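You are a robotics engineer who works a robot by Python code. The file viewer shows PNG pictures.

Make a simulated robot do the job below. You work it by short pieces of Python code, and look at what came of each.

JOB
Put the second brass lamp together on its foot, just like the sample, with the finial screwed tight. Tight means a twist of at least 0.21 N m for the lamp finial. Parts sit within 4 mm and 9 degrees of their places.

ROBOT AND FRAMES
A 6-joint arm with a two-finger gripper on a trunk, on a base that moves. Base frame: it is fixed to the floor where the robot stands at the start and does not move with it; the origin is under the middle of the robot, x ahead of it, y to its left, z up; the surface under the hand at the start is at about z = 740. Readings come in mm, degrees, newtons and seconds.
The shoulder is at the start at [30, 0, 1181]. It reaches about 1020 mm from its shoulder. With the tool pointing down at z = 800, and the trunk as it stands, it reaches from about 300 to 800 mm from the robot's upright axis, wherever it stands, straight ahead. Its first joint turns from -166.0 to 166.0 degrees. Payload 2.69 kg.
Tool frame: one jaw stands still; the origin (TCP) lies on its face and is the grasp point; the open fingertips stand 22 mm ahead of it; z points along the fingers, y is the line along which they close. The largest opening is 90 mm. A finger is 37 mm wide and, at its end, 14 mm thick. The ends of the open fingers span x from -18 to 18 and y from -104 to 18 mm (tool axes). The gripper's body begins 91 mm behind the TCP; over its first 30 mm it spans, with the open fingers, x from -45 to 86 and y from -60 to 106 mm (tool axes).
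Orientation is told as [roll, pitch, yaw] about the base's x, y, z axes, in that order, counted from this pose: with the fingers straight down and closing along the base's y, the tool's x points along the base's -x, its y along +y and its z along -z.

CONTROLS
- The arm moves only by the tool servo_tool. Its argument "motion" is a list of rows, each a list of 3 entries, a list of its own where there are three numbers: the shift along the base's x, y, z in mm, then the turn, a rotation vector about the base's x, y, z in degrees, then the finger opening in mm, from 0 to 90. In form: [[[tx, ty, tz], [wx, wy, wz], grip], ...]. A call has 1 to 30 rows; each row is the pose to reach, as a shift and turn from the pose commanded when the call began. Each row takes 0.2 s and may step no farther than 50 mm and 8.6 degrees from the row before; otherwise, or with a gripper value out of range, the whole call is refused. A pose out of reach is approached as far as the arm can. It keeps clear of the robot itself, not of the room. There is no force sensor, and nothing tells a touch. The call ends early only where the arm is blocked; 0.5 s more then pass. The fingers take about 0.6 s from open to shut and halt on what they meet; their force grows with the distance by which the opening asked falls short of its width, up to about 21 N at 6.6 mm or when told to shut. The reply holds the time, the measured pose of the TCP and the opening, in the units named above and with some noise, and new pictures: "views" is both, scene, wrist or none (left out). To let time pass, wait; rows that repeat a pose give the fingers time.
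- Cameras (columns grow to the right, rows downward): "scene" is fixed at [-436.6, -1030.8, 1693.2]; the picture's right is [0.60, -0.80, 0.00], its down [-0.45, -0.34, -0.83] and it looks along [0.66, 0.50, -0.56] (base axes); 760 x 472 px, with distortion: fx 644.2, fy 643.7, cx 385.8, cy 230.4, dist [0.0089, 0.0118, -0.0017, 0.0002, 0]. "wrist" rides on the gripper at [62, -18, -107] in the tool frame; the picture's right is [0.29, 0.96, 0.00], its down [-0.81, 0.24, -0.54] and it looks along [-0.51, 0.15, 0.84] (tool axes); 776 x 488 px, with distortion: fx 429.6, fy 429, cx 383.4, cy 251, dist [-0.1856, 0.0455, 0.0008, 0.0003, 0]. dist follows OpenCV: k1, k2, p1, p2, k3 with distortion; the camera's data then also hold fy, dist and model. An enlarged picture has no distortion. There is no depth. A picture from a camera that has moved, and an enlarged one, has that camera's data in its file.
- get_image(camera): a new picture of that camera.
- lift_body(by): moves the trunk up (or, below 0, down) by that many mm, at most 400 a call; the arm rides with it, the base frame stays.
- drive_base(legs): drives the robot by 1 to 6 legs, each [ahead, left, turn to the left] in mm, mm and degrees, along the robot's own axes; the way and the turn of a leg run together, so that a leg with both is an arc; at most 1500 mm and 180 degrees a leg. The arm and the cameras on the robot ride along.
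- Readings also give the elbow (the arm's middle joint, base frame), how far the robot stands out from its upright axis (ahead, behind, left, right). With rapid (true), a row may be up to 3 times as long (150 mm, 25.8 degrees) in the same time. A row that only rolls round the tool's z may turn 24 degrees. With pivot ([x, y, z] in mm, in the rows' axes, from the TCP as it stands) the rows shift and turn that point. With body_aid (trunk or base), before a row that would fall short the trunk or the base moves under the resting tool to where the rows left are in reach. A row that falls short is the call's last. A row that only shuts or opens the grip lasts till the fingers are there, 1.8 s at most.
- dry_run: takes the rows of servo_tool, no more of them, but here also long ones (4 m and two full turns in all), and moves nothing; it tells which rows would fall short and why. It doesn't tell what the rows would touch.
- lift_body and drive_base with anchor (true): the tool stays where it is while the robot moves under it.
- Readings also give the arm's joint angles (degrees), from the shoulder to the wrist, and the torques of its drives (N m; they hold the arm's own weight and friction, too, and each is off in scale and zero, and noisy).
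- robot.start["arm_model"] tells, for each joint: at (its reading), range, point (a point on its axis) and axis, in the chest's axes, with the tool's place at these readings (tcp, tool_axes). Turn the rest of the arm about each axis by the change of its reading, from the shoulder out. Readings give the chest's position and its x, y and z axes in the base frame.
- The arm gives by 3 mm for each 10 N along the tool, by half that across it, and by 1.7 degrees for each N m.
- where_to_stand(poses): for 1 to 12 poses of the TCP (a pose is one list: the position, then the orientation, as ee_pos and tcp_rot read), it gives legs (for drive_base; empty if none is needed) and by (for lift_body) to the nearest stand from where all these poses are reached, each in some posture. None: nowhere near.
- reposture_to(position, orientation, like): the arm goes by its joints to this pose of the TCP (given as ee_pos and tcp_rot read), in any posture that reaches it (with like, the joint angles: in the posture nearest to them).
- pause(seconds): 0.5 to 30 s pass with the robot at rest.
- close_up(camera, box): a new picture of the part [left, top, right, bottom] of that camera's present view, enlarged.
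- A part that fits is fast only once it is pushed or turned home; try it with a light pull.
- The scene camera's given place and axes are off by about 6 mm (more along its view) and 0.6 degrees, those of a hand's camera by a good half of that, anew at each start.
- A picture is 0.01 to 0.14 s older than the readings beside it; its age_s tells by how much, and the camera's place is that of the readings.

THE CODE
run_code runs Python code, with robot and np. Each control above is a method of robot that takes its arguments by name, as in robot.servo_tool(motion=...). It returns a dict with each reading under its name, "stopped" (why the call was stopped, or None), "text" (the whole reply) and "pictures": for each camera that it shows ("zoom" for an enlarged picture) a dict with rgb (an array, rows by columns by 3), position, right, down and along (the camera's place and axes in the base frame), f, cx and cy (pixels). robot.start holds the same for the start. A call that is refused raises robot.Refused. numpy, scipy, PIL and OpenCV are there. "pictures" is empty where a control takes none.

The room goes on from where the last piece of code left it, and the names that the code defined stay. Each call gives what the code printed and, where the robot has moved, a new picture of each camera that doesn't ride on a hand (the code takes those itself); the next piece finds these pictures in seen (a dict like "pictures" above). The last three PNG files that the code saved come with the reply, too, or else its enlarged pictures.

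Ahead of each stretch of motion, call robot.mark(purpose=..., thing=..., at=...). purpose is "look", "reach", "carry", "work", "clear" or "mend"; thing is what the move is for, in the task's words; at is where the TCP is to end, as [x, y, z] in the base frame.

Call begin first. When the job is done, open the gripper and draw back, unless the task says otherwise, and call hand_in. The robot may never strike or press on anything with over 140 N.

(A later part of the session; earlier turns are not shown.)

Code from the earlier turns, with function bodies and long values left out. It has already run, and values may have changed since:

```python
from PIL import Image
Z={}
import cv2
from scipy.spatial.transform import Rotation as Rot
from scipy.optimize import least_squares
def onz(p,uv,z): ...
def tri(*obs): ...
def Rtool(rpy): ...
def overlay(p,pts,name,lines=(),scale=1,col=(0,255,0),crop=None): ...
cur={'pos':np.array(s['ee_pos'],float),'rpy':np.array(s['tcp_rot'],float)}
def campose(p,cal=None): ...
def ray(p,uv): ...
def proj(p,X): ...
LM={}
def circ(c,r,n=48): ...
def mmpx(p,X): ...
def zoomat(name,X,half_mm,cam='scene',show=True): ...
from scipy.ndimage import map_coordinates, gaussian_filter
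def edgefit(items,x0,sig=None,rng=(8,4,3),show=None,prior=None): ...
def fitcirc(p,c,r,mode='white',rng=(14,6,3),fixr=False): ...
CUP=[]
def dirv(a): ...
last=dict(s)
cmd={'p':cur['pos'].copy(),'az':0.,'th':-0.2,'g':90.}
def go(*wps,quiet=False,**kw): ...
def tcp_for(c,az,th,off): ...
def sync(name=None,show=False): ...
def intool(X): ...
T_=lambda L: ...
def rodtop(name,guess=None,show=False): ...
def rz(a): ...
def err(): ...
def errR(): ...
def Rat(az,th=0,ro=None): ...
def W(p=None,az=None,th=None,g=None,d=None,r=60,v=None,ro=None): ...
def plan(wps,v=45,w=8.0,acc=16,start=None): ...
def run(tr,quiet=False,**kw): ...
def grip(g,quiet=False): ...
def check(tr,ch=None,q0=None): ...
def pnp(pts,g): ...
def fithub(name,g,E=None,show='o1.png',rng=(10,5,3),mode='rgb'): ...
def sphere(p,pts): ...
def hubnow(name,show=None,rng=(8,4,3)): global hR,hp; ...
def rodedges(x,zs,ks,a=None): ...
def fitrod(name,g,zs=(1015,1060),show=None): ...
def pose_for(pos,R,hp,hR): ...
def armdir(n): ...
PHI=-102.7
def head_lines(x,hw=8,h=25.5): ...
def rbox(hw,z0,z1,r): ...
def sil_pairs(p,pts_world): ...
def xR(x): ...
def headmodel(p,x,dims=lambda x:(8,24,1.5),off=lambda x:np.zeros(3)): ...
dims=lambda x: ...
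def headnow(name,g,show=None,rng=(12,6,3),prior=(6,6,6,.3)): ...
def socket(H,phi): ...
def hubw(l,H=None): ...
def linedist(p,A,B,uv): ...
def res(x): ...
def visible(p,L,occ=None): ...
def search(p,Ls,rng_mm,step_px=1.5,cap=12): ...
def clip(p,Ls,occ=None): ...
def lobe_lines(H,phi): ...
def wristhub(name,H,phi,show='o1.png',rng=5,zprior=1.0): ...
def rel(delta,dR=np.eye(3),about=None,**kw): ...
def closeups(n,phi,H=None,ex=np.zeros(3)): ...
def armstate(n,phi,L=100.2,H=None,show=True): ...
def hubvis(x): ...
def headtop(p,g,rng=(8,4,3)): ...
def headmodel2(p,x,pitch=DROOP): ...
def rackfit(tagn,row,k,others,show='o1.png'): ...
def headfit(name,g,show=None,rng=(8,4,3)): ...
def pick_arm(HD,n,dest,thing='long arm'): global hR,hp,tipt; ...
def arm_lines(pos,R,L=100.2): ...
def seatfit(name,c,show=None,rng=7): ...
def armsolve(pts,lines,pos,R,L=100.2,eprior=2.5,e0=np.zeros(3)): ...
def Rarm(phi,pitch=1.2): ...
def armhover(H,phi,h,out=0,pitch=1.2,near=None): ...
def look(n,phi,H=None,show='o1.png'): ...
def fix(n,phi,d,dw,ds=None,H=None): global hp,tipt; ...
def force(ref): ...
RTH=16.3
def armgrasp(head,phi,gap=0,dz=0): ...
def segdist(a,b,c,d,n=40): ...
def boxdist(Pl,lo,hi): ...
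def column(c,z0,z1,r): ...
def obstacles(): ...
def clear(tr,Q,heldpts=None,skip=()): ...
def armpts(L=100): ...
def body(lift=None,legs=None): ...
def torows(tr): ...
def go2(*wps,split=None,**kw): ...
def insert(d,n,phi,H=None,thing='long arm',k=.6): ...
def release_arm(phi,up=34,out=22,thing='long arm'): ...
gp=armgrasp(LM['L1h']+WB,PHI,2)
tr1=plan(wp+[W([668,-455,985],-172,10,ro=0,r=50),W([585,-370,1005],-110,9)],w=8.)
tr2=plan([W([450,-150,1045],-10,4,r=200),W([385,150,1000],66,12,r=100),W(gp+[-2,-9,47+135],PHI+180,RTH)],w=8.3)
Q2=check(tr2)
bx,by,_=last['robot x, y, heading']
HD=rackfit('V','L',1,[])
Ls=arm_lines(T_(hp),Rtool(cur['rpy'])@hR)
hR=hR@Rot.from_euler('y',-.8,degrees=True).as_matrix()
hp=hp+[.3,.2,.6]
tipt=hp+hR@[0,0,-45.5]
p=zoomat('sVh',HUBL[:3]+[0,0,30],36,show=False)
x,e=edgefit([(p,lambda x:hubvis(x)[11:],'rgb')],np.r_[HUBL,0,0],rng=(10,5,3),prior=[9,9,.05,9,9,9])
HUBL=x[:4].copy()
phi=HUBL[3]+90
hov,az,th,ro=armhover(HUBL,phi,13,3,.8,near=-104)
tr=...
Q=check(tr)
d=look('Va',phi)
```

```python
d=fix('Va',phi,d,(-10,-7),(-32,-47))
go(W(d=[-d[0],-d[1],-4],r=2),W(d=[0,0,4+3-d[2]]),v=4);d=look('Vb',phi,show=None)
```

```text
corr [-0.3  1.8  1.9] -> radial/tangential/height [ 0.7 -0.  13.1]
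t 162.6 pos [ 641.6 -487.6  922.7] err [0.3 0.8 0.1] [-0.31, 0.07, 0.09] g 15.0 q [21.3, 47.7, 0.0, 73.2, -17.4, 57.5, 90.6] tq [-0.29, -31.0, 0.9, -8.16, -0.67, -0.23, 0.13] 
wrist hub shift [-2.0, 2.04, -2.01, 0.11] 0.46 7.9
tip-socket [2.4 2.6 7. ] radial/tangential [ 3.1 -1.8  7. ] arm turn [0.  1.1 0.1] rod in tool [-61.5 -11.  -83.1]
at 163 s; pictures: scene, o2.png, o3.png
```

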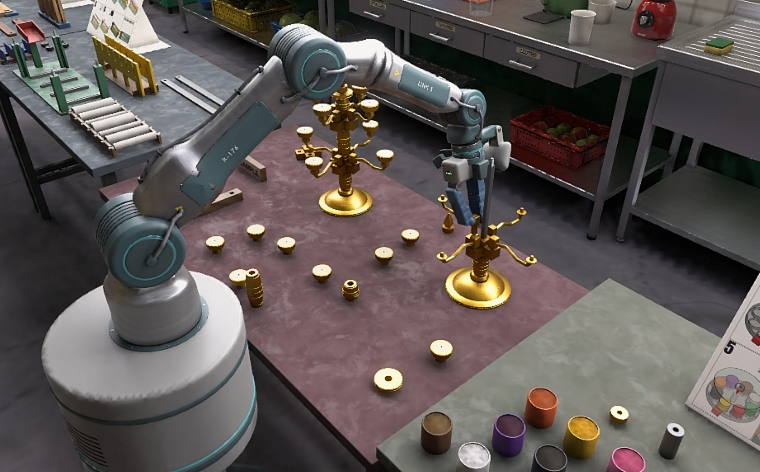

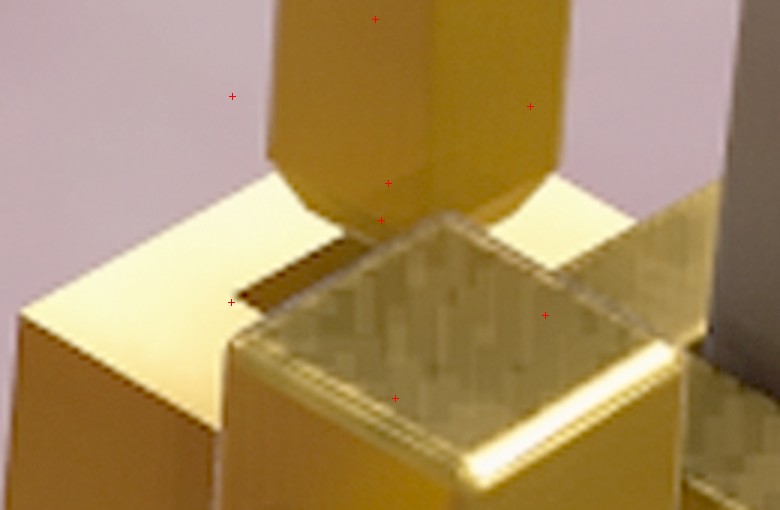

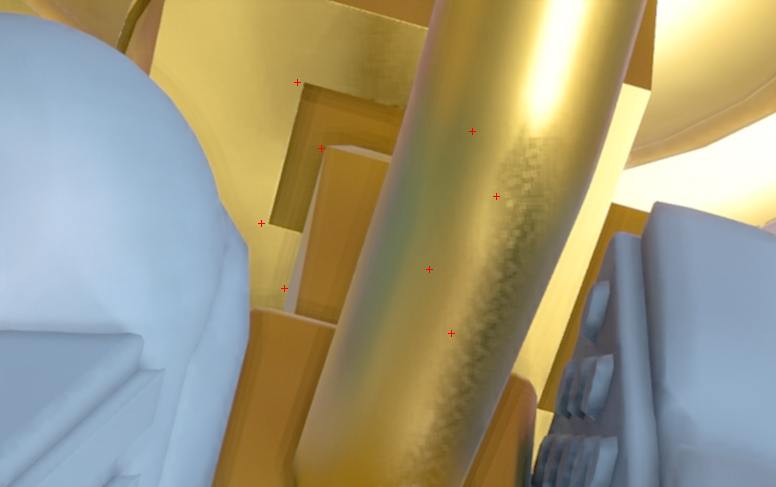

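```python
def fix(n,phi,d,dw,ds=None,H=None,store=True):
    global hp,tipt
    H=HUBL if H is None else H;X=socket(H,phi)+d
    def f(c):
        r=list((proj(Z['w'+n+'c'],X+c)[0]-proj(Z['w'+n+'c'],X)[0]-dw)/3)
        if ds is not None: r+=list(((proj(Z['s'+n+'c'],X+c)[0]-proj(Z['s'+n+'c'],X)[0])*3-ds)/5)
        return np.r_[r,c/[4,4,3 if ds is not None else .3]]
    so=least_squares(f,np.zeros(3));c=so.x;t=c@Rtool(cur['rpy'])
    if store: hp=hp+t;tipt=tipt+t
    print('corr',c,'res',so.fun[:4],'-> radial/tangential/height',rz(-phi)@(d+c));return d+c
d=fix('Vb',phi,d,(-4,-3),(30,69))
```

```text
corr [-0.5 -2.1 -2.9] res [ 0.1  0.2 -0.3  0.1] -> radial/tangential/height [ 0.9 -1.8  4.1]
at 163 s; pictures: none, as the robot has not moved
```

```python
go(W(d=[-.85*d[0],-.85*d[1],-2]),v=3);d=look('Vc',phi,show=None)
```

```text
t 163.2 pos [ 639.  -488.7  921.9] err [-0.7  0.1  1.4] [-0.4, -0.0, 0.06] g 15.0 q [21.4, 47.7, 0.0, 73.6, -17.5, 57.1, 90.6] tq [-0.03, -30.87, 0.88, -8.46, -0.44, 0.0, 0.03] 
wrist hub shift [-2.31, 3.25, 1.69, 0.12] 0.42 8.5
tip-socket [-0.3 -1.9 -0.3] radial/tangential [-2.  -0.1 -0.3] arm turn [-0.1  1.2  0.1] rod in tool [-59.9  -9.1 -87.4]
at 163 s; pictures: scene, o2.png, o3.png
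```

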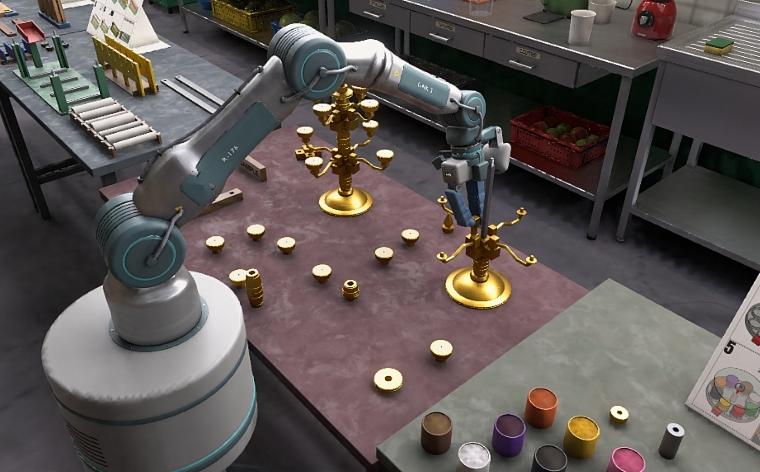

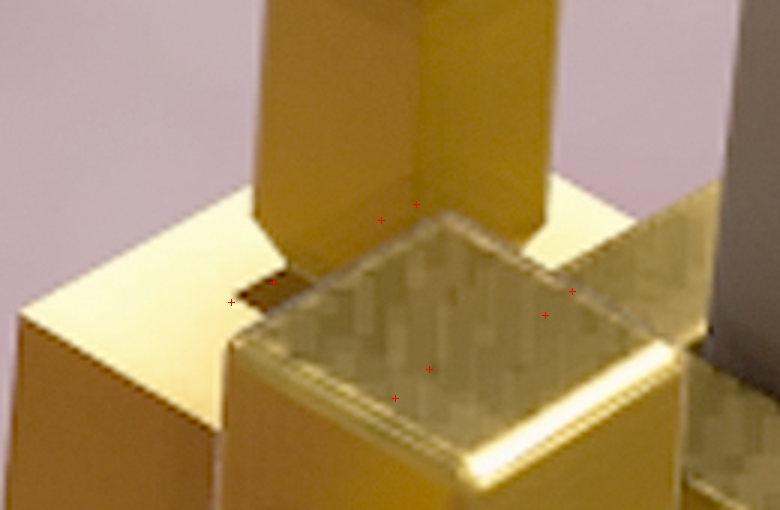

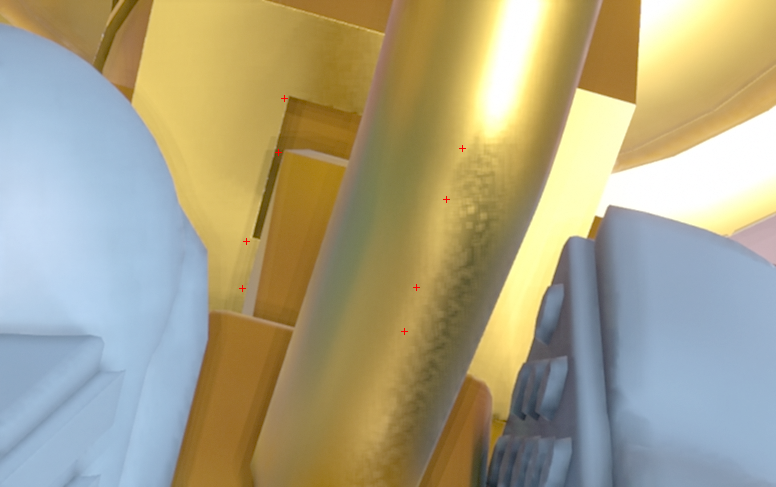

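```python
d=fix('Vc',phi,d,(-1,0),(-25,-59));assert np.abs(rz(-phi)@d)[:2].max()<1.2
insert(d,'Vd',phi)
```

```text
corr [0.2 1.8 2.5] res [ 0.2  0.3 -0.4  0.3] -> radial/tangential/height [-0.1  0.1  2.2]
t 164.0 pos [ 639.9 -487.7  912.9] err [0.1 1.  0.5] [-0.37, 0.02, 0.14] g 15.0 q [21.4, 48.3, 0.0, 73.9, -17.7, 56.4, 91.0] tq [-0.15, -30.5, 1.17, -8.16, -0.43, -0.23, 0.12] 
force 0.5468435544682466
t 165.2 pos [ 639.6 -490.1  898.3] err [-0.2 -1.4  5.9] [-0.16, -0.27, -0.02] g 15.0 q [21.5, 49.5, 0.0, 74.2, -17.7, 54.7, 91.3] tq [-3.86, -22.67, 1.23, -5.97, 1.14, -0.8, 0.15] 
force 12.090571018678835 depth 26.0
at 165 s; pictures: scene, wVd.png
```

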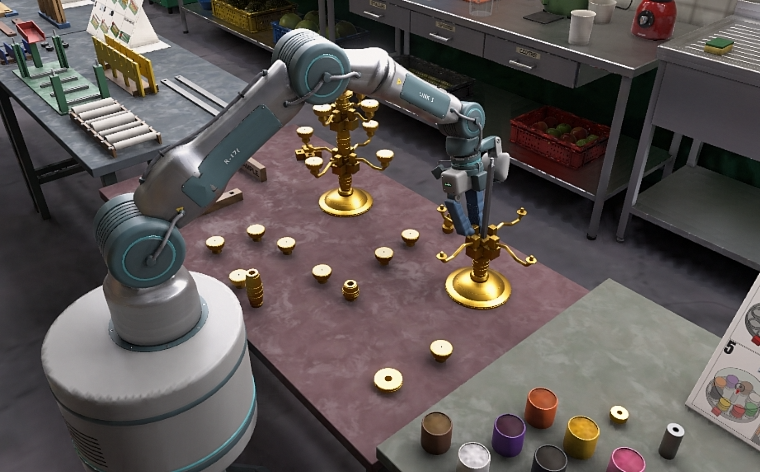

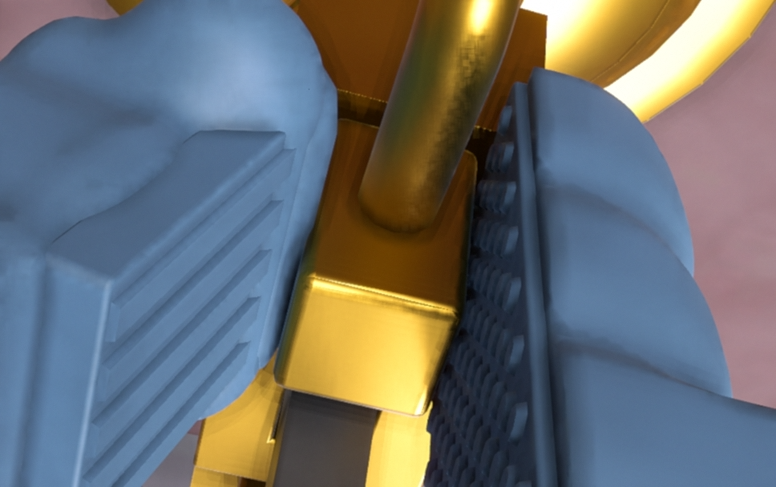

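```python
CUPH=30.8
for i in range(8): 
    c=np.r_[CUP[i][:2],740+CUPH];
    if i!=3: CUP[i]=fitcirc(zoomat('tmp',c,30,show=False),c,20.6,rng=(8,4,3))[0] if i in(1,2,4,5,6,7) else c
print(np.array(CUP))
def lampobs(cups=(),upper=False,ucups=()):
    L=[]
    for k in range(4):
        a=HUBL[3]+90*k;c=HUBL[:3]
        L+=[column(c+128*dirv(a),870,900,12),column(c+28*dirv(a),860,890,10),(np.array([c*[1,1,0]+r_*dirv(a)+[0,0,880] for r_ in np.linspace(35,120,30)]),8)]
        if k in cups: L+=[column(c+128*dirv(a),890,910,23)]
        if upper: L+=[column(c+83*dirv(a),1000,1025,12),column(c+28*dirv(a),985,1016,11)]
        if k in ucups: L+=[column(c+83*dirv(a),1020,1036,23)]
    return L
EXTRA={'lamp':lampobs(),'long':[column(LM['long'],745,812,18)],'finial':[column([787,-342],745,785,14)]}
CTH=18
def cupgrasp(c,az,th,gap=0): return tcp_for(np.array(c)-[0,0,6],az,th,[-1,-23.2-gap,7.8])
wp=release_arm(phi,out=18)
gp=cupgrasp(CUP[5],25,CTH,5)
go(*wp,quiet=True)
robot.mark(purpose='reach',thing='cup',at=gp.tolist())
tr=plan([W([620,-350,975],-60,12,45,ro=0,r=60),W(gp+[-25,-5,130],15,CTH,58,r=50),W(gp+[-14,-7,52],25)],w=8.3);Q=check(tr);clear(tr,Q)
fin=np.r_[gp,25,CTH,58,0];clear([fin],check([fin],q0=Q[-1]))
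```

```text
[[ 365.3   72.7  770.8]
 [ 461.8   28.1  770.8]
 [ 466.7  -72.6  770.8]
 [ 306.6  -74.6  770.5]
 [ 433.9 -215.9  770.8]
 [ 678.4 -298.1  770.8]
 [ 576.3 -290.9  770.8]
 [ 385.4 -573.2  770.8]]
rows 19 err 0.0 min [ 11.   32.3   0.   73.  -16.3  24.1 -62.2] max [ 18.8  45.3   0.  102.1  27.6  60.6  89.9] step [ 1.3  4.3  0.   4.2  6.1  3.2 13.5]
clearances under 40 mm: {('rod', 'fingers'): (35, 0), ('lamp', 'fingers'): (5, 12), ('lamp', 'body'): (37, 18)}
rows 1 err 0.0 min [ 11.9  52.    0.   95.   30.9  21.1 -64.9] max [ 11.9  52.    0.   95.   30.9  21.1 -64.9] step 0
clearances under 40 mm: {('lamp', 'fingers'): (22, 0), ('lamp', 'body'): (37, 0)}
at 168 s; pictures: scene, 495_zoom.png, 496_zoom.png, 497_zoom.png
```

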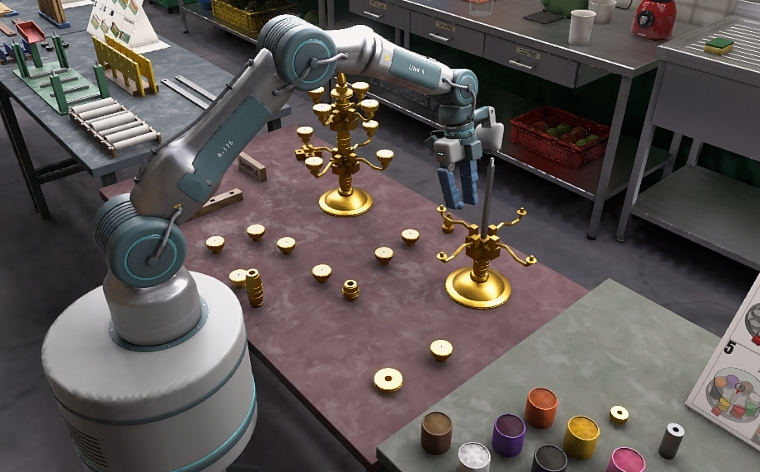

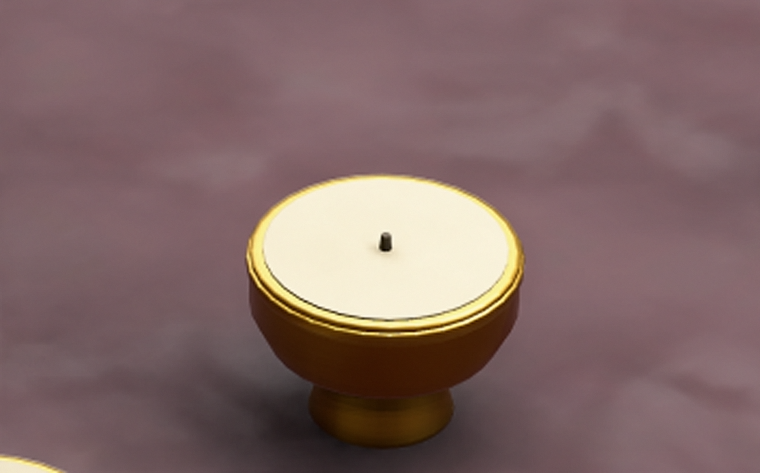

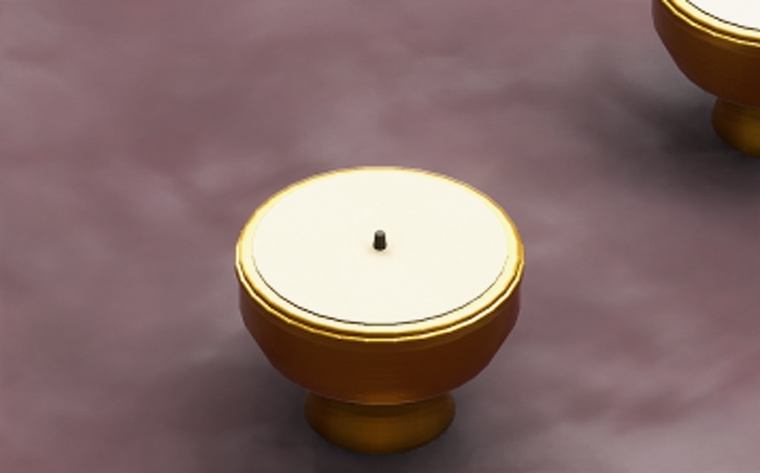

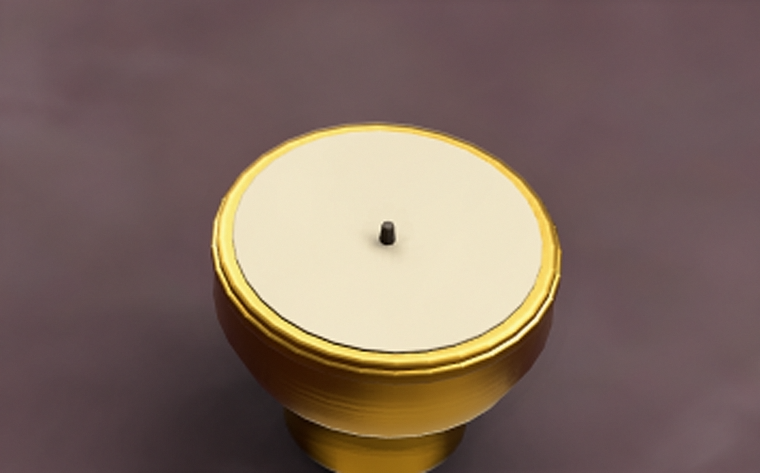

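```python
gp=cupgrasp(CUP[5],30,CTH,5)
tr=plan([W([615,-330,980],-50,12,40,ro=0,r=60),W(gp+[-35,22,165],15,CTH,50,r=50),W(gp+[-14,-6,52],30,g=58)],w=8.3);Q=check(tr);clear(tr,Q)
fin=np.r_[gp,30,CTH,58,0];clear([fin],check([fin],q0=Q[-1]))
run(tr);sync('wW',True)
def cupfit(name,g,show='o1.png',rng=7,R=None):
    p=zoomat(name,g,30,'wrist',show=False);R=np.eye(3) if R is None else R
    f=lambda x:[circ([0,0,0],19.9,90)@R.T+x[:3]]
    e,sc=search(p,f(g),rng);x,r=edgefit([(p,f,'white')],g+e,rng=(12,6,3),prior=[5,5,3])
    if show: overlay(p,[x,x+R@[0,0,3]],show,f(x))
    print('cup',np.round(x,2).tolist(),round(r,2),'tool',intool(x));return x
C=cupfit('wWa',CUP[5])
```

```text
rows 20 err 0.0 min [  9.2  29.4   0.   72.9 -16.4  25.9 -68.7] max [ 18.8  45.5   0.  104.2  29.   60.7  89.9] step [ 1.3  4.9  0.   4.1  6.5  2.9 14.5]
clearances under 40 mm: {('rod', 'fingers'): (34, 0), ('lamp', 'fingers'): (10, 19), ('lamp', 'body'): (33, 19)}
rows 1 err 0.0 min [ 12.6  52.2   0.   94.5  32.2  23.  -71.5] max [ 12.6  52.2   0.   94.5  32.2  23.  -71.5] step 0
clearances under 40 mm: {('lamp', 'fingers'): (21, 0), ('lamp', 'body'): (31, 0)}
t 172.2 pos [ 646.7 -281.5  824.1] err [-0.7 -0.   0.1] [0.43, 0.29, -0.02] g 60.4 q [13.9, 45.1, 0.0, 98.6, 29.9, 26.4, -69.8] tq [-0.7, -26.98, 1.23, -5.87, 0.13, -0.43, 0.11] 
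cup [675.92, -299.18, 776.35] 0.94 tool [ -1.  -30.4  50.2]
at 172 s; pictures: scene, wW.png, o1.png
```

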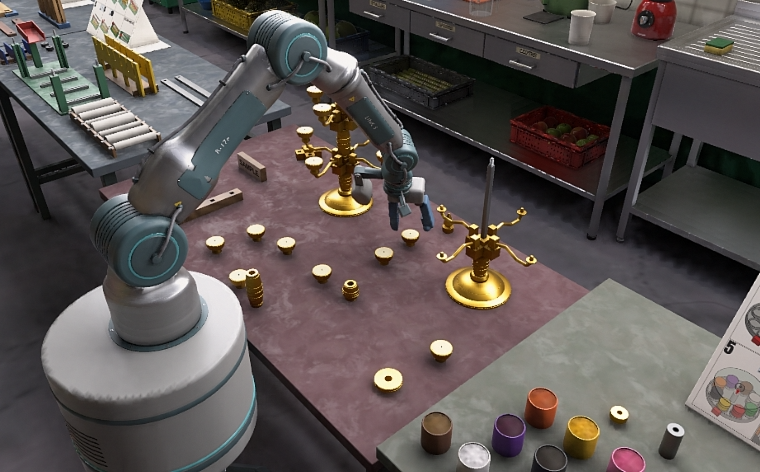

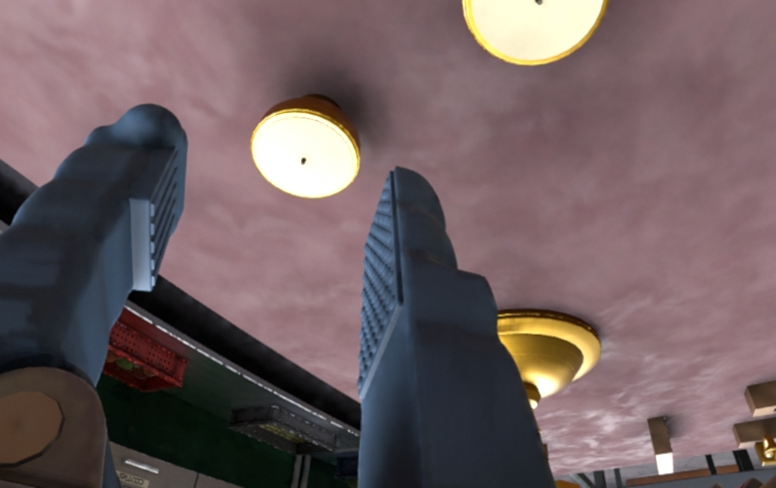

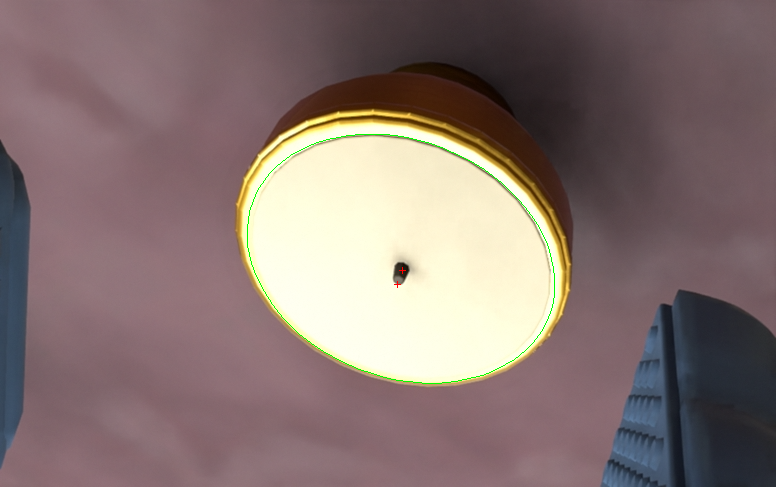

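```python
def wick(p,g,rad_mm=9):
    q=proj(p,g)[0];r=rad_mm/mmpx(p,g);a=gaussian_filter(p['rgb'].astype(float).mean(2),1);yy,xx=np.mgrid[:a.shape[0],:a.shape[1]];m=(xx-q[0])**2+((yy-q[1])*1.5)**2<r*r
    lo,hi=a[m].min(),np.median(a[m]);w=m&(a<lo+.55*(hi-lo));n,lab=cv2.connectedComponents(w.astype(np.uint8));k=lab[np.unravel_index(np.where(m,a,999).argmin(),a.shape)]
    return np.array([xx[lab==k].mean(),yy[lab==k].mean()])
def arc(c,r,a0,a1,n=50,R=np.eye(3)): a=np.radians(np.linspace(a0,a1,n));return np.array(c)+np.c_[r*np.cos(a),r*np.sin(a),0*a]@R.T
def cupray(name,g,z,show='o1.png'):
    p=zoomat(name,g,30,'wrist',show=False);uv=wick(p,np.array(g)+[0,0,1.5]);x=onz(p,uv,z+1.5)-[0,0,1.5]
    if show: overlay(p,[x+[0,0,1.5]],show,[circ(x-[0,0,1.5],22.4),circ(x-[0,0,CUPH],11.5)])
    print('cup',x,'tool',intool(x));return x
C=cupray('wWa',np.r_[C[:2],772],771.8)
def pick_cup(C,n,dest):
    global hp,hR
    az,th=cmd['az'],cmd['th'];e=err()
    go(W(cupgrasp(C,az,th,5)-e-24*Rat(az,th)[:,2],r=8),W(cupgrasp(C,az,th,4)-e-6*Rat(az,th)[:,2],r=4,v=12),W(cupgrasp(C,az,th,1.2)-e,v=8),v=20)
    x=cupray('w'+n+'b',C,C[2],None);t=intool(x);assert -28<t[1]<-21.5,t
    grip(0);x=cupray('w'+n+'c',T_([t[0],-23.2,t[2]]),C[2],None);hp=intool(x);hR=Rtool(cur['rpy']).T;ref=last['joint torques'][1]
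    robot.mark(purpose='carry',thing='cup',at=list(dest))
pick_cup(C,'W',[748,-555,935]);zoomat('sWd',C,45);cupray('wWd',T_(hp),C[2],'o2.png')
```

```text
cup [ 678.7 -298.1  771.8] tool [ -2.4 -30.8  55.4]
t 173.7 pos [ 664.5 -281.1  773.8] err [ 0.3 -2.5  0.9] [0.5, -0.04, 0.05] g 58.6 q [13.3, 51.9, 0.0, 94.4, 33.3, 23.8, -73.0] tq [-0.41, -27.73, 1.06, -6.69, 0.31, -0.36, 0.06] 
cup [ 678.6 -300.   771.8] tool [ -2.  -23.4   2.5]
t 175.4 pos [ 664.9 -280.9  774. ] err [ 0.6 -2.3  1.1] [0.43, -0.02, 0.05] g 42.7 q [13.2, 51.9, 0.0, 94.3, 33.1, 23.8, -72.6] tq [1.29, -27.77, 0.96, -5.55, 0.09, -0.24, 0.06] 
cup [ 678.8 -299.3  771.8] tool [ -2.  -23.    2.8]
cup [ 678.8 -299.3  771.8] tool [ -2.  -23.    2.8]
at 175 s; pictures: scene, o1.png, sWd.png, o2.png
```

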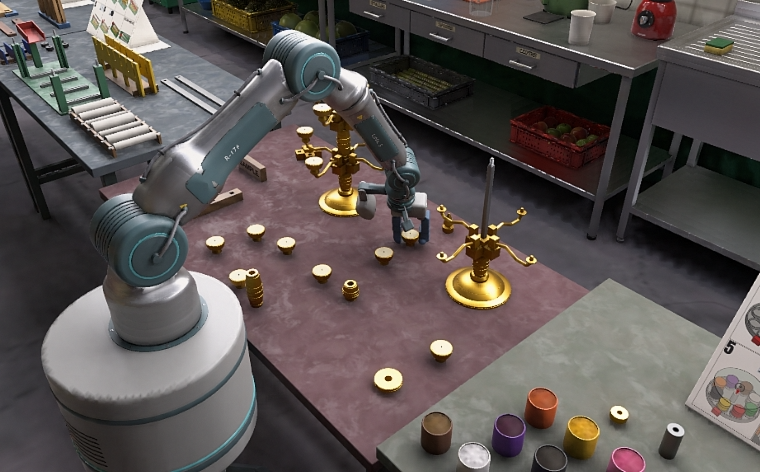

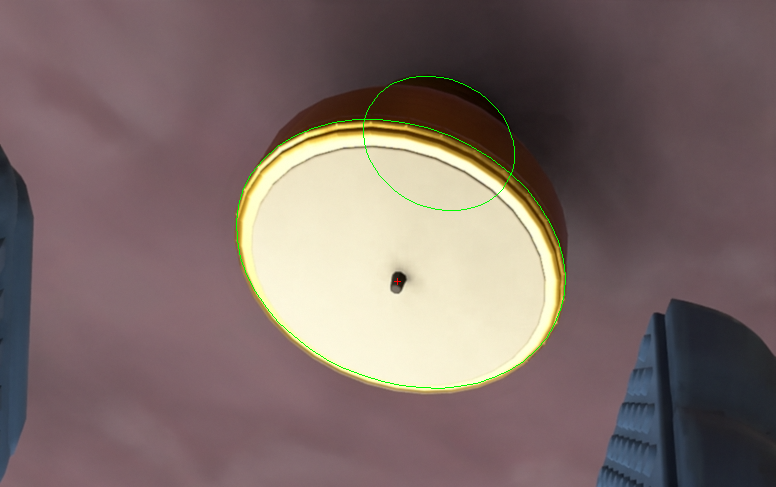

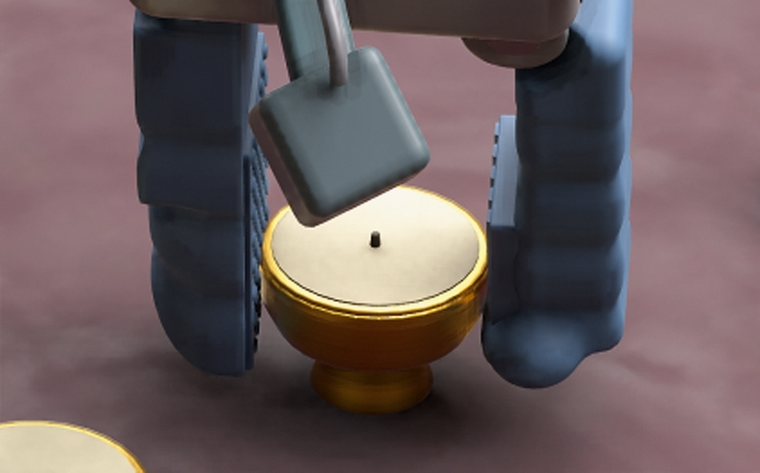

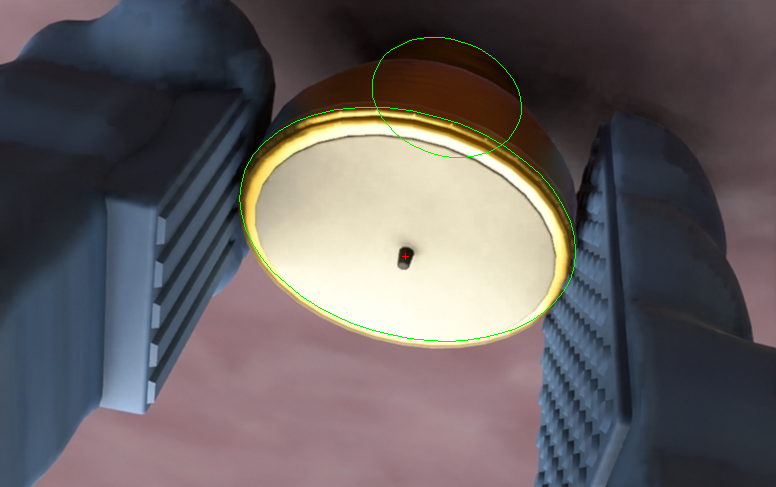

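```python
def seatpos(H,k,L=127.6,dz=46.5,show=None,g=None):
    a=H[3]+90*k;c=np.r_[H[:2],H[2]+dz]+L*dirv(a) if g is None else g;q=zoomat('seat',c,17,show=False)
    f=lambda x:[arc(x[:3],11.1,60,350,60),arc(x[:3]+[0,0,8],4,-60,110,10)];e,sc=search(q,f(c),7);x,r=edgefit([(q,f,'gold')],c+e,rng=(5,3),prior=[5,5,5]);uv=proj(q,x)[0]
    so=least_squares(lambda y:np.r_[proj(q,np.r_[H[:2],y[1]]+y[2]*dirv(y[0]))[0]-uv,(y[2]-L)/.5,(y[0]-a)/1.,(y[1]-c[2])/2.5],[a,c[2],L]);y=so.x;X=np.r_[H[:2],y[1]]+y[2]*dirv(y[0])
    if show: overlay(q,[X],show,f(X))
    print('seat',k,X,'turn',round(y[0]-90*k,2),'over lobe',round(y[1]-H[2]-24,1),round(r,2),round(sc,1));return X
p=zoomat('sVh',HUBL[:3]+[0,0,30],36,show=False)
x,e=edgefit([(p,lambda x:hubvis(x)[11:],'rgb')],np.r_[HUBL,0,0],rng=(10,5,3),prior=[9,9,.05,9,9,9]);print('hub',np.round(x,2).tolist(),e);print(rodtop('rt')[0])
SEAT=[seatpos(np.r_[624.1,-524.8,849.3,x[3]],k,show='o1.png' if k==0 else None) for k in range(4)]
def cuphover(S,h,az):
    R=rz(az-cmd_az0);Rt=R@Rtool(rpy0);tp,a,t,r=pose_for(np.array(S)+[0,0,10+h+CUPH],R,hp,hR);return tp,az+(a-az+180)%360-180,t,r
cmd_az0=cur['rpy'][2];rpy0=cur['rpy'].copy()
for az in (-55,10,18,25):
    hov,a,t,r=cuphover(SEAT[0],-10,az);fin=np.r_[hov,a,t,56,r];Q=check([fin],q0=[28,60,0,50,0,70,-30]);clear([fin],Q,skip=('lamp',))
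```

```text
hub [623.44, -524.97, 849.32, -12.97, 0.11, 1.17] 0.2262901022941246
(array([ 624.1, -524.6, 1079.3]), np.float64(2.9909792367691685), 0.205332519583371)
seat 0 [ 748.5 -553.6  897.4] turn -13.02 over lobe 24.1 0.93 11.4
seat 1 [ 650.6 -399.8  897.4] turn -11.95 over lobe 24.1 1.05 11.2
seat 2 [ 499.9 -495.2  894.9] turn -13.43 over lobe 21.6 1.3 12.0
seat 3 [ 597.5 -649.8  895.2] turn -12.03 over lobe 21.9 0.77 11.8
rows 1 err 0.0 min [ 22.9  63.6   0.   41.8 -10.8  59.2  36.1] max [ 22.9  63.6   0.   41.8 -10.8  59.2  36.1] step 0
clearances under 40 mm: {}
rows 1 err 0.0 min [ 29.4  59.3   0.   50.3  14.1  57.1 -46. ] max [ 29.4  59.3   0.   50.3  14.1  57.1 -46. ] step 0
clearances under 40 mm: {('rod', 'housing'): (12, 0), ('rod', 'camera'): (17, 0), ('rod', 'ring'): (22, 0), ('rod', 'wrist'): (32, 0)}
rows 1 err 0.0 min [ 30.2  60.5   0.   47.9  15.9  60.4 -55. ] max [ 30.2  60.5   0.   47.9  15.9  60.4 -55. ] step 0
clearances under 40 mm: {('rod', 'body'): (34, 0), ('rod', 'housing'): (4, 0), ('rod', 'camera'): (33, 0), ('rod', 'ring'): (16, 0), ('rod', 'wrist'): (35, 0)}
rows 1 err 0.0 min [ 30.8  61.9   0.   45.1  17.   63.8 -62.4] max [ 30.8  61.9   0.   45.1  17.   63.8 -62.4] step 0
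clearances under 40 mm: {('rod', 'body'): (31, 0), ('rod', 'housing'): (-4, 0), ('rod', 'ring'): (19, 0), ('rod', 'wrist'): (39, 0)}
at 175 s; pictures: o1.png
```

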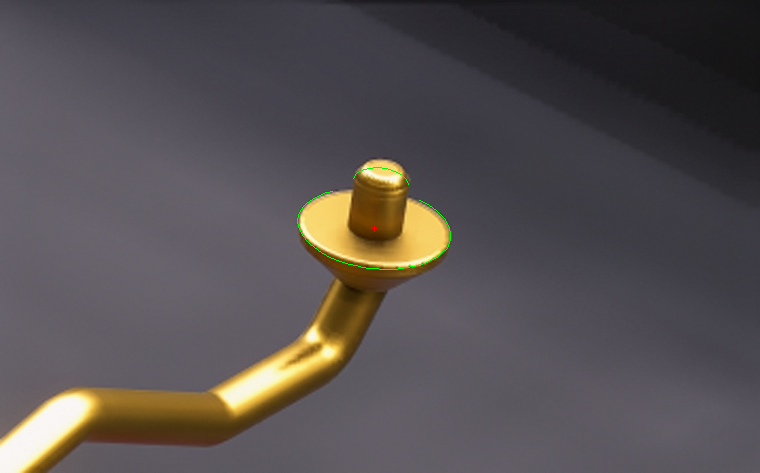

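```python
import inspect
p=robot.get_image(camera='scene')['pictures']['scene'];Image.fromarray(p['rgb']).resize((1520,944),Image.BICUBIC).save('sc.png')
sync('w0',True)
print(last['joint angles'],last['joint torques'])
```

```text
[13.2, 51.9, 0.0, 94.3, 33.1, 23.8, -72.6] [1.29, -27.77, 0.96, -5.55, 0.09, -0.24, 0.06]
at 175 s; pictures: sc.png, w0.png
```

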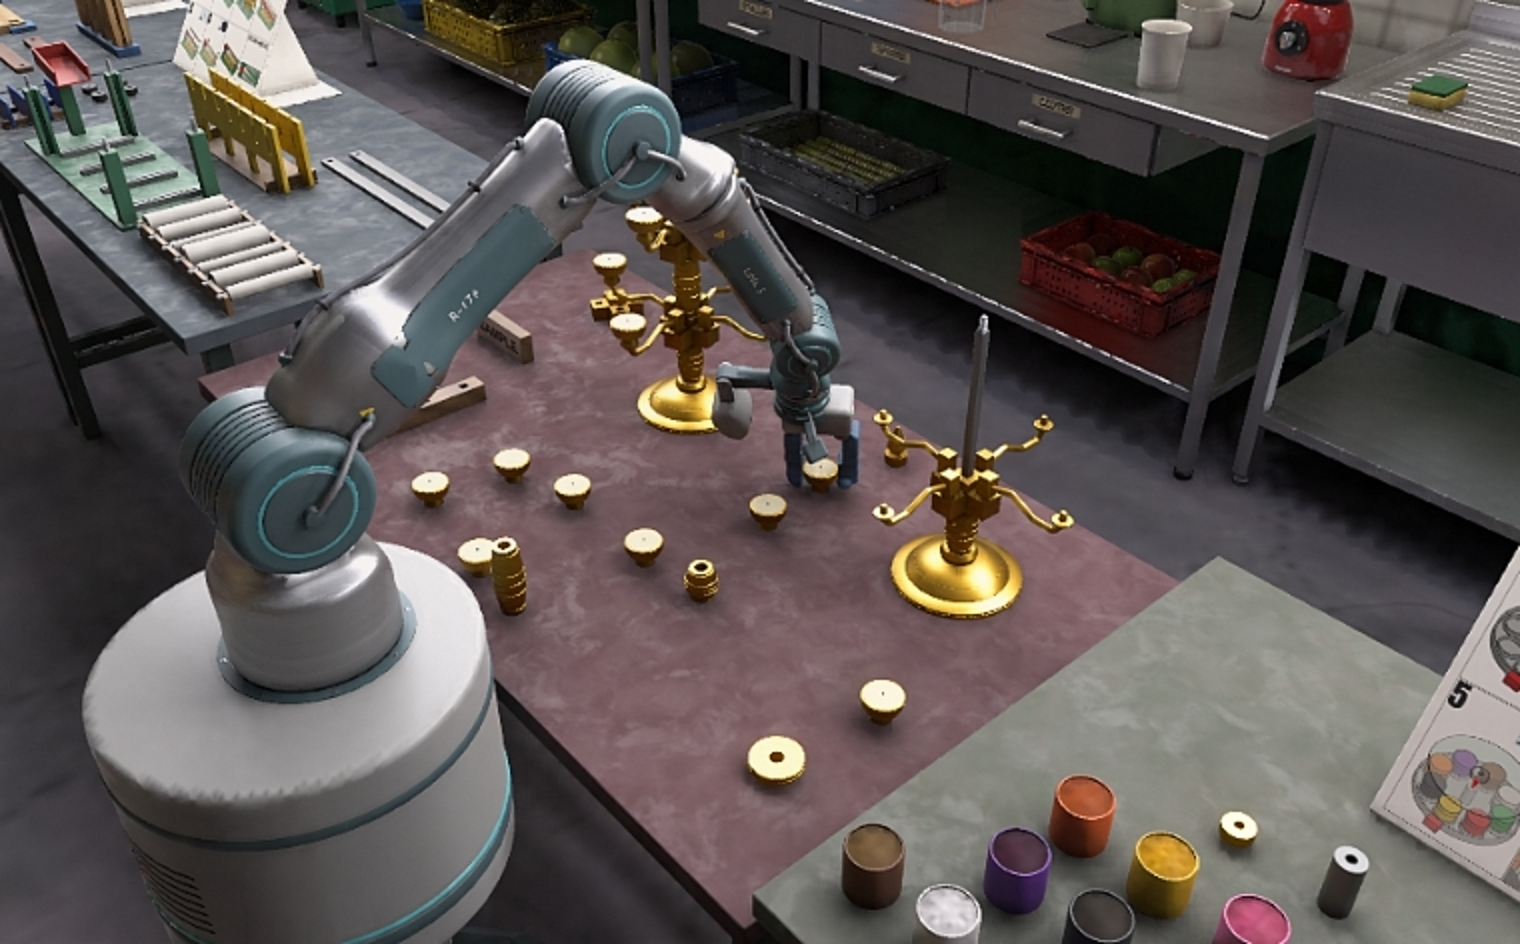

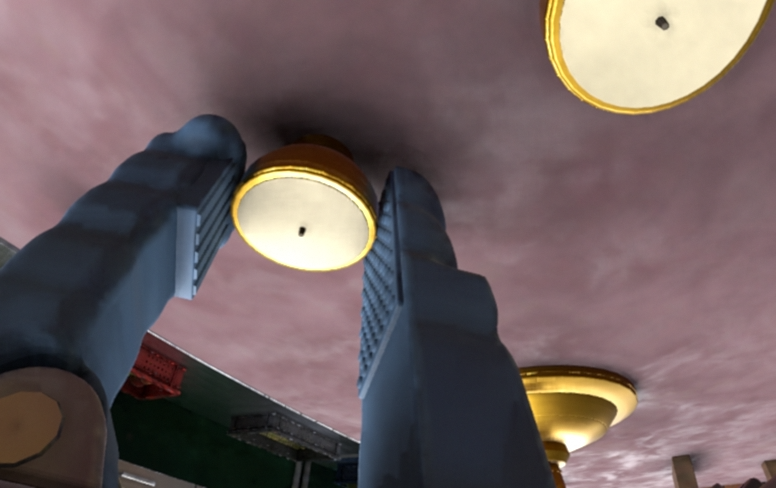

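```python
print([(k,len(v)) for k,v in EXTRA.items()] if isinstance(EXTRA,dict) else type(EXTRA), cmd_az0, rpy0)
tp,a,t,r=cuphover(SEAT[0],12,9);print(tp,a,t,r,err(),errR())
wps=[W(d=[0,14,70],r=30,v=25),W([700,-275,925],az=20,r=60),W([790,-400,962],az=9,r=70),W([785,-520,962],r=30),W(tp-err(),az=a,th=t,ro=r,v=18)]
tr=plan(wps,v=40);Q=check(tr);clear(tr,Q)
print(tr[:,:4].round(0))
```

```text
[('lamp', 12), ('long', 1), ('finial', 1)] 29.92767963276366 [  0.4 -18.2  29.9]
[ 742.1 -531.3  952.3] 9.118361923209193 18.231209151847285 0.3593429029364817 [ 0.6 -2.3  1.1] [ 0.4 -0.   0. ]
rows 15 err 0.0 min [ 11.2  41.9   0.   35.4  10.5  24.2 -70. ] max [ 29.2  64.3   0.   95.2  30.8  65.7 -34.4] step [2.8 4.  0.  8.8 4.4 4.8 9. ]
clearances under 40 mm: {('lamp', 'body'): (29, 0), ('rod', 'camera'): (12, 13), ('lamp', 'fingers'): (13, 13), ('rod', 'housing'): (20, 14), ('rod', 'ring'): (29, 14)}
[[ 664. -276.  783.   30.]
 [ 664. -272.  806.   30.]
 [ 665. -268.  832.   30.]
 [ 674. -267.  864.   27.]
 [ 690. -274.  899.   23.]
 [ 711. -293.  925.   19.]
 [ 734. -322.  939.   16.]
 [ 756. -353.  948.   13.]
 [ 774. -388.  956.   11.]
 [ 785. -425.  961.    9.]
 [ 787. -464.  962.    9.]
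 [ 785. -502.  962.    9.]
 [ 769. -523.  958.    9.]
 [ 752. -527.  954.    9.]
 [ 741. -529.  951.    9.]]
at 175 s; pictures: none, as the robot has not moved
```

```python
wps=[W(d=[0,14,70],r=30,v=25),W([700,-275,925],az=20,r=60),W([790,-400,962],az=9,r=70),W([785,-534,962],r=30),W(tp-err(),az=a,th=t,ro=r,v=12)]
tr=plan(wps,v=38);Q=check(tr);clear(tr,Q)
run(tr);sync('w1',True)
zoomat('s1',SEAT[0]+[0,0,20],40)
zoomat('w1z',SEAT[0]+[0,0,20],35,'wrist')
```

```text
rows 17 err 0.0 min [ 11.2  42.1   0.   32.7  10.6  24.1 -70. ] max [ 29.2  65.6   0.   95.2  30.8  67.1 -34.3] step [2.5 4.5 0.  9.  4.2 4.9 8.3]
clearances under 40 mm: {('lamp', 'body'): (29, 0), ('rod', 'camera'): (12, 16), ('lamp', 'fingers'): (13, 15), ('rod', 'housing'): (20, 16), ('rod', 'ring'): (29, 16)}
t 179.9 pos [ 743.3 -528.9  952.5] err [1.8 0.1 1.3] [0.17, -0.05, 0.11] g 42.7 q [29.2, 57.0, 0.0, 51.0, 13.9, 58.2, -44.4] tq [-0.51, -34.08, 0.98, -9.19, 0.39, -0.56, 0.08]
at 180 s; pictures: scene, w1.png, s1.png, w1z.png
```

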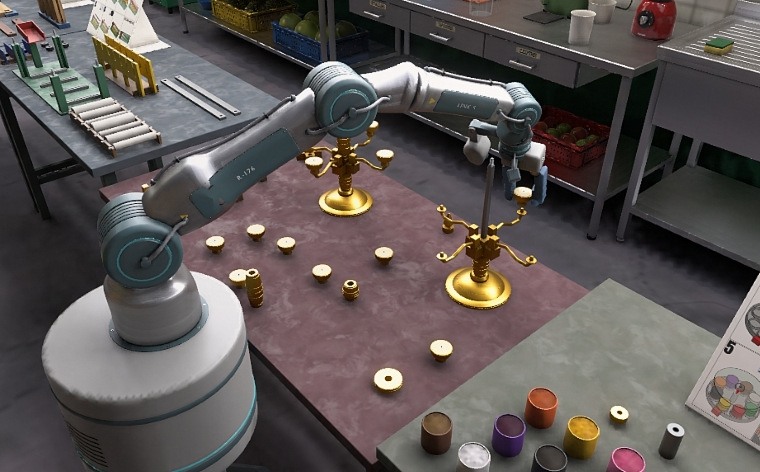

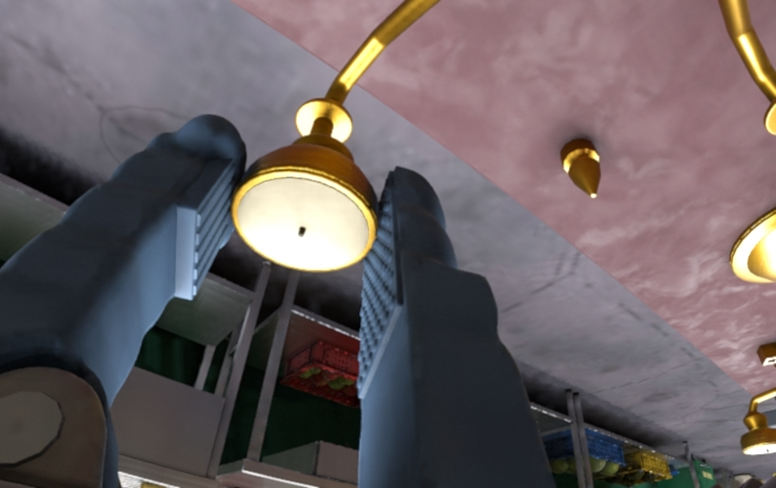

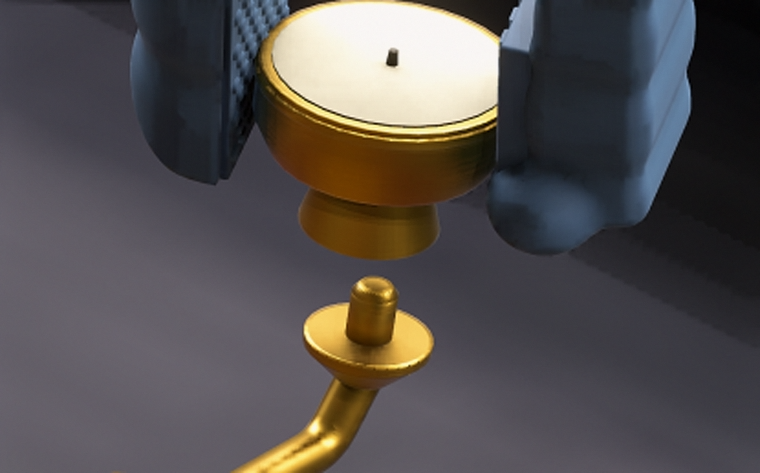

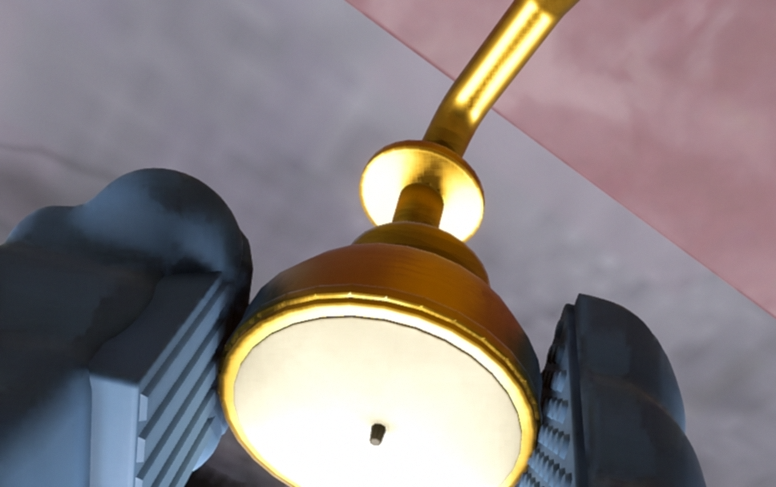

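```python
def camaz(p,X):
    o,_=campose(p);return np.degrees(np.arctan2(*(o-X)[[1,0]]))
def fit2(p,f,g,rng,mode='rgb'):
    o,R=campose(p);v=(g-o)/np.linalg.norm(g-o);u1=np.cross(v,[0,0,1.]);u1/=np.linalg.norm(u1);u2=np.cross(v,u1)
    e,sc=search(p,f(g),rng);g2=g+e;F=lambda x:f(g2+x[0]*u1+x[1]*u2)
    x,r=edgefit([(p,F,mode)],[0,0],rng=(5,3,2),prior=[5,5]);return g2+x[0]*u1+x[1]*u2,r,sc
def cuplook(n,S,sa=None,wa=None,seat_half=(125,110),rng=5,show=True):
    top=T_(hp);up=Rtool(cur['rpy'])@hR@[0,0,1.];B=top-CUPH*up;out={};ims=[]
    for cam,half,span,sh in (('scene',30,sa or (-85,85),seat_half[0]),('wrist',30,wa or (-62,62),seat_half[1])):
        p=zoomat(cam[0]+n,(np.array(S)+top)/2+[0,0,-3],half,cam,show=False);a=camaz(p,B)
        fs=lambda x:[arc(x,11.1,a-sh,a+sh,60)]
        fb=lambda x:[arc(x,11.5,a+span[0],a+span[1],50)]
        s,r1,c1=fit2(p,fs,np.array(S),rng+1);b,r2,c2=fit2(p,fb,B+(s-S)*(cam=='scene')*0,rng-1)
        try: wk=wick(p,top+[0,0,1.5]+b-B,7)
        except Exception: wk=proj(p,top)[0]
        o,d=ray(p,wk);w=o+d*((top+[0,0,1.5]-o)@d)-1.5*up
        out[cam]=(p,s,b,w);print(cam,'seat',s-S,round(r1,2),round(c1,1),'stem',b-B,round(r2,2),round(c2,1),'wick',w-top)
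        overlay(p,[s,b,w+1.5*up],'_t.png',fs(s)+fb(b));ims.append(Image.open('_t.png').copy())
    T3=lambda i:tri(*[(out[c][0],proj(out[c][0],out[c][i])[0]) for c in out])
    (s,rs),(b,rb),(w,rw)=T3(1),T3(2),T3(3)
    print('seat',s,np.round(rs,1),'stem',b,np.round(rb,1),'top',w,np.round(rw,1));print('stem-seat',b-s,'top-stem',w-b,'expected',B-S)
    for c in out:
        p,s_,b_,w_=out[c];h=(b-s)[2];print(c,'at common height',onz(p,proj(p,b_)[0],s_[2]+h)-s_,'from wick',onz(p,proj(p,w_)[0],s_[2]+h+CUPH)-s_)
    if show:
        im=Image.new('RGB',(ims[0].width+ims[1].width,488));im.paste(ims[0],(0,0));im.paste(ims[1],(ims[0].width,0));im.save('o1.png')
    return b-s,w-b,out
d,tl,out=cuplook('c0',SEAT[0])
```

```text
scene seat [0.2 0.1 0.3] 1.12 11.6 stem [-1.1  0.5 -0.8] 0.23 11.5 wick [-0.7  0.7 -0.7]
wrist seat [ 1.  -0.5  1. ] 0.63 11.3 stem [-0.1 -0.2 -0.2] 0.5 11.4 wick [-0.1 -0.  -0.1]
seat [ 749.8 -553.6  897.3] [0.6 0.6] stem [ 749.9 -550.7  918.4] [0.7 0.7] top [ 748.8 -550.9  950.3] [0.6 0.6]
stem-seat [ 0.1  2.9 21.1] top-stem [-1.  -0.2 31.9] expected [ 1.3  2.5 22.1]
scene at common height [-0.2  2.9 21.1] from wick [ 0.3  3.1 51.9]
wrist at common height [ 0.1  2.8 21.1] from wick [ 0.1  2.9 51.9]
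at 180 s; pictures: _t.png, o1.png
```

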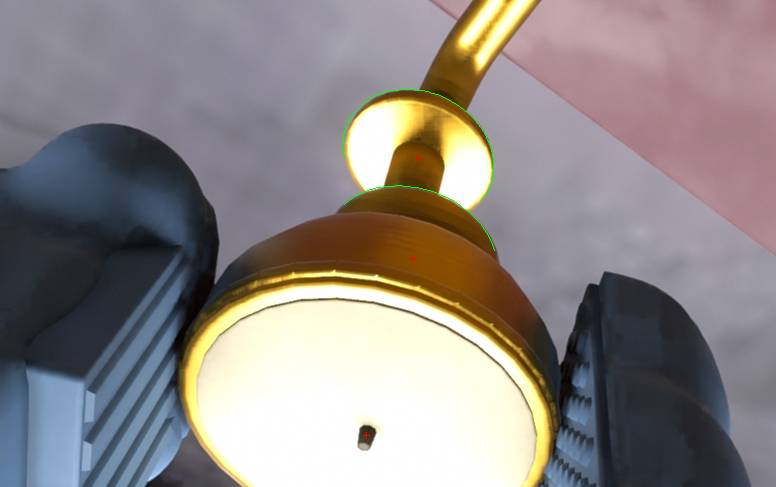

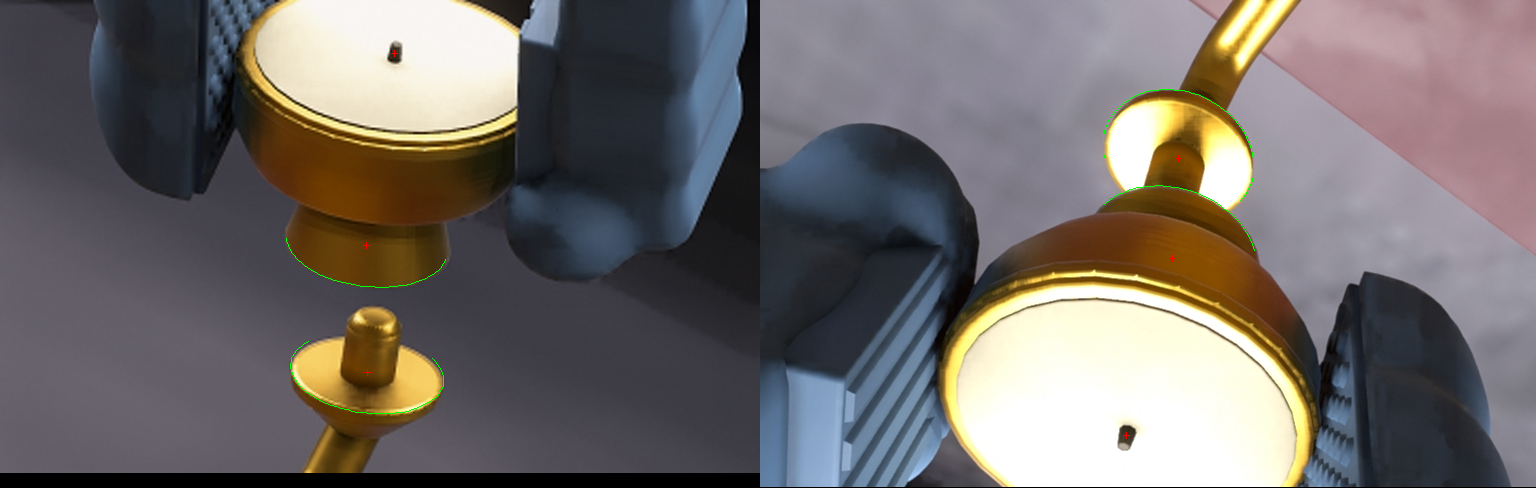

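```python
ref=last['joint torques'][1]
go(W(d=[0,-2.9,-6],r=2),W(d=[0,0,-3.5]),v=6);print(force(ref));sync()
d,tl,out=cuplook('c0b',SEAT[0]+[1,0,0],seat_half=(110,70))
```

```text
t 180.6 pos [ 741.5 -532.2  942.3] err [ 0.1 -0.3  0.6] [0.17, -0.05, 0.04] g 42.7 q [29.5, 57.6, 0.0, 51.4, 14.1, 57.3, -44.9] tq [-0.62, -33.86, 0.77, -9.19, 0.29, -0.46, 0.08] 
0.27979517483067257
scene seat [-0.3  0.2 -0.1] 0.92 10.9 stem [-1.   1.1 -0.3] 0.24 10.8 wick [-0.6  1.2 -0.2]
wrist seat [-0.2 -0.9 -0.6] 0.38 11.2 stem [-0.1 -0.2 -0.2] 0.47 11.1 wick [-0. -0. -0.]
seat [ 747.5 -554.4  898.7] [0.4 0.4] stem [ 746.6 -554.1  909.8] [0.7 0.7] top [ 745.2 -554.5  941.8] [0.5 0.5]
stem-seat [-0.9  0.3 11.2] top-stem [-1.4 -0.4 32. ] expected [-1.5 -0.8 11.9]
scene at common height [-1.3  0.4 11.2] from wick [-0.8  0.5 42. ]
wrist at common height [-0.5  0.1 11.2] from wick [ 0.2  0.2 42. ]
at 181 s; pictures: scene, _t.png, o1.png
```

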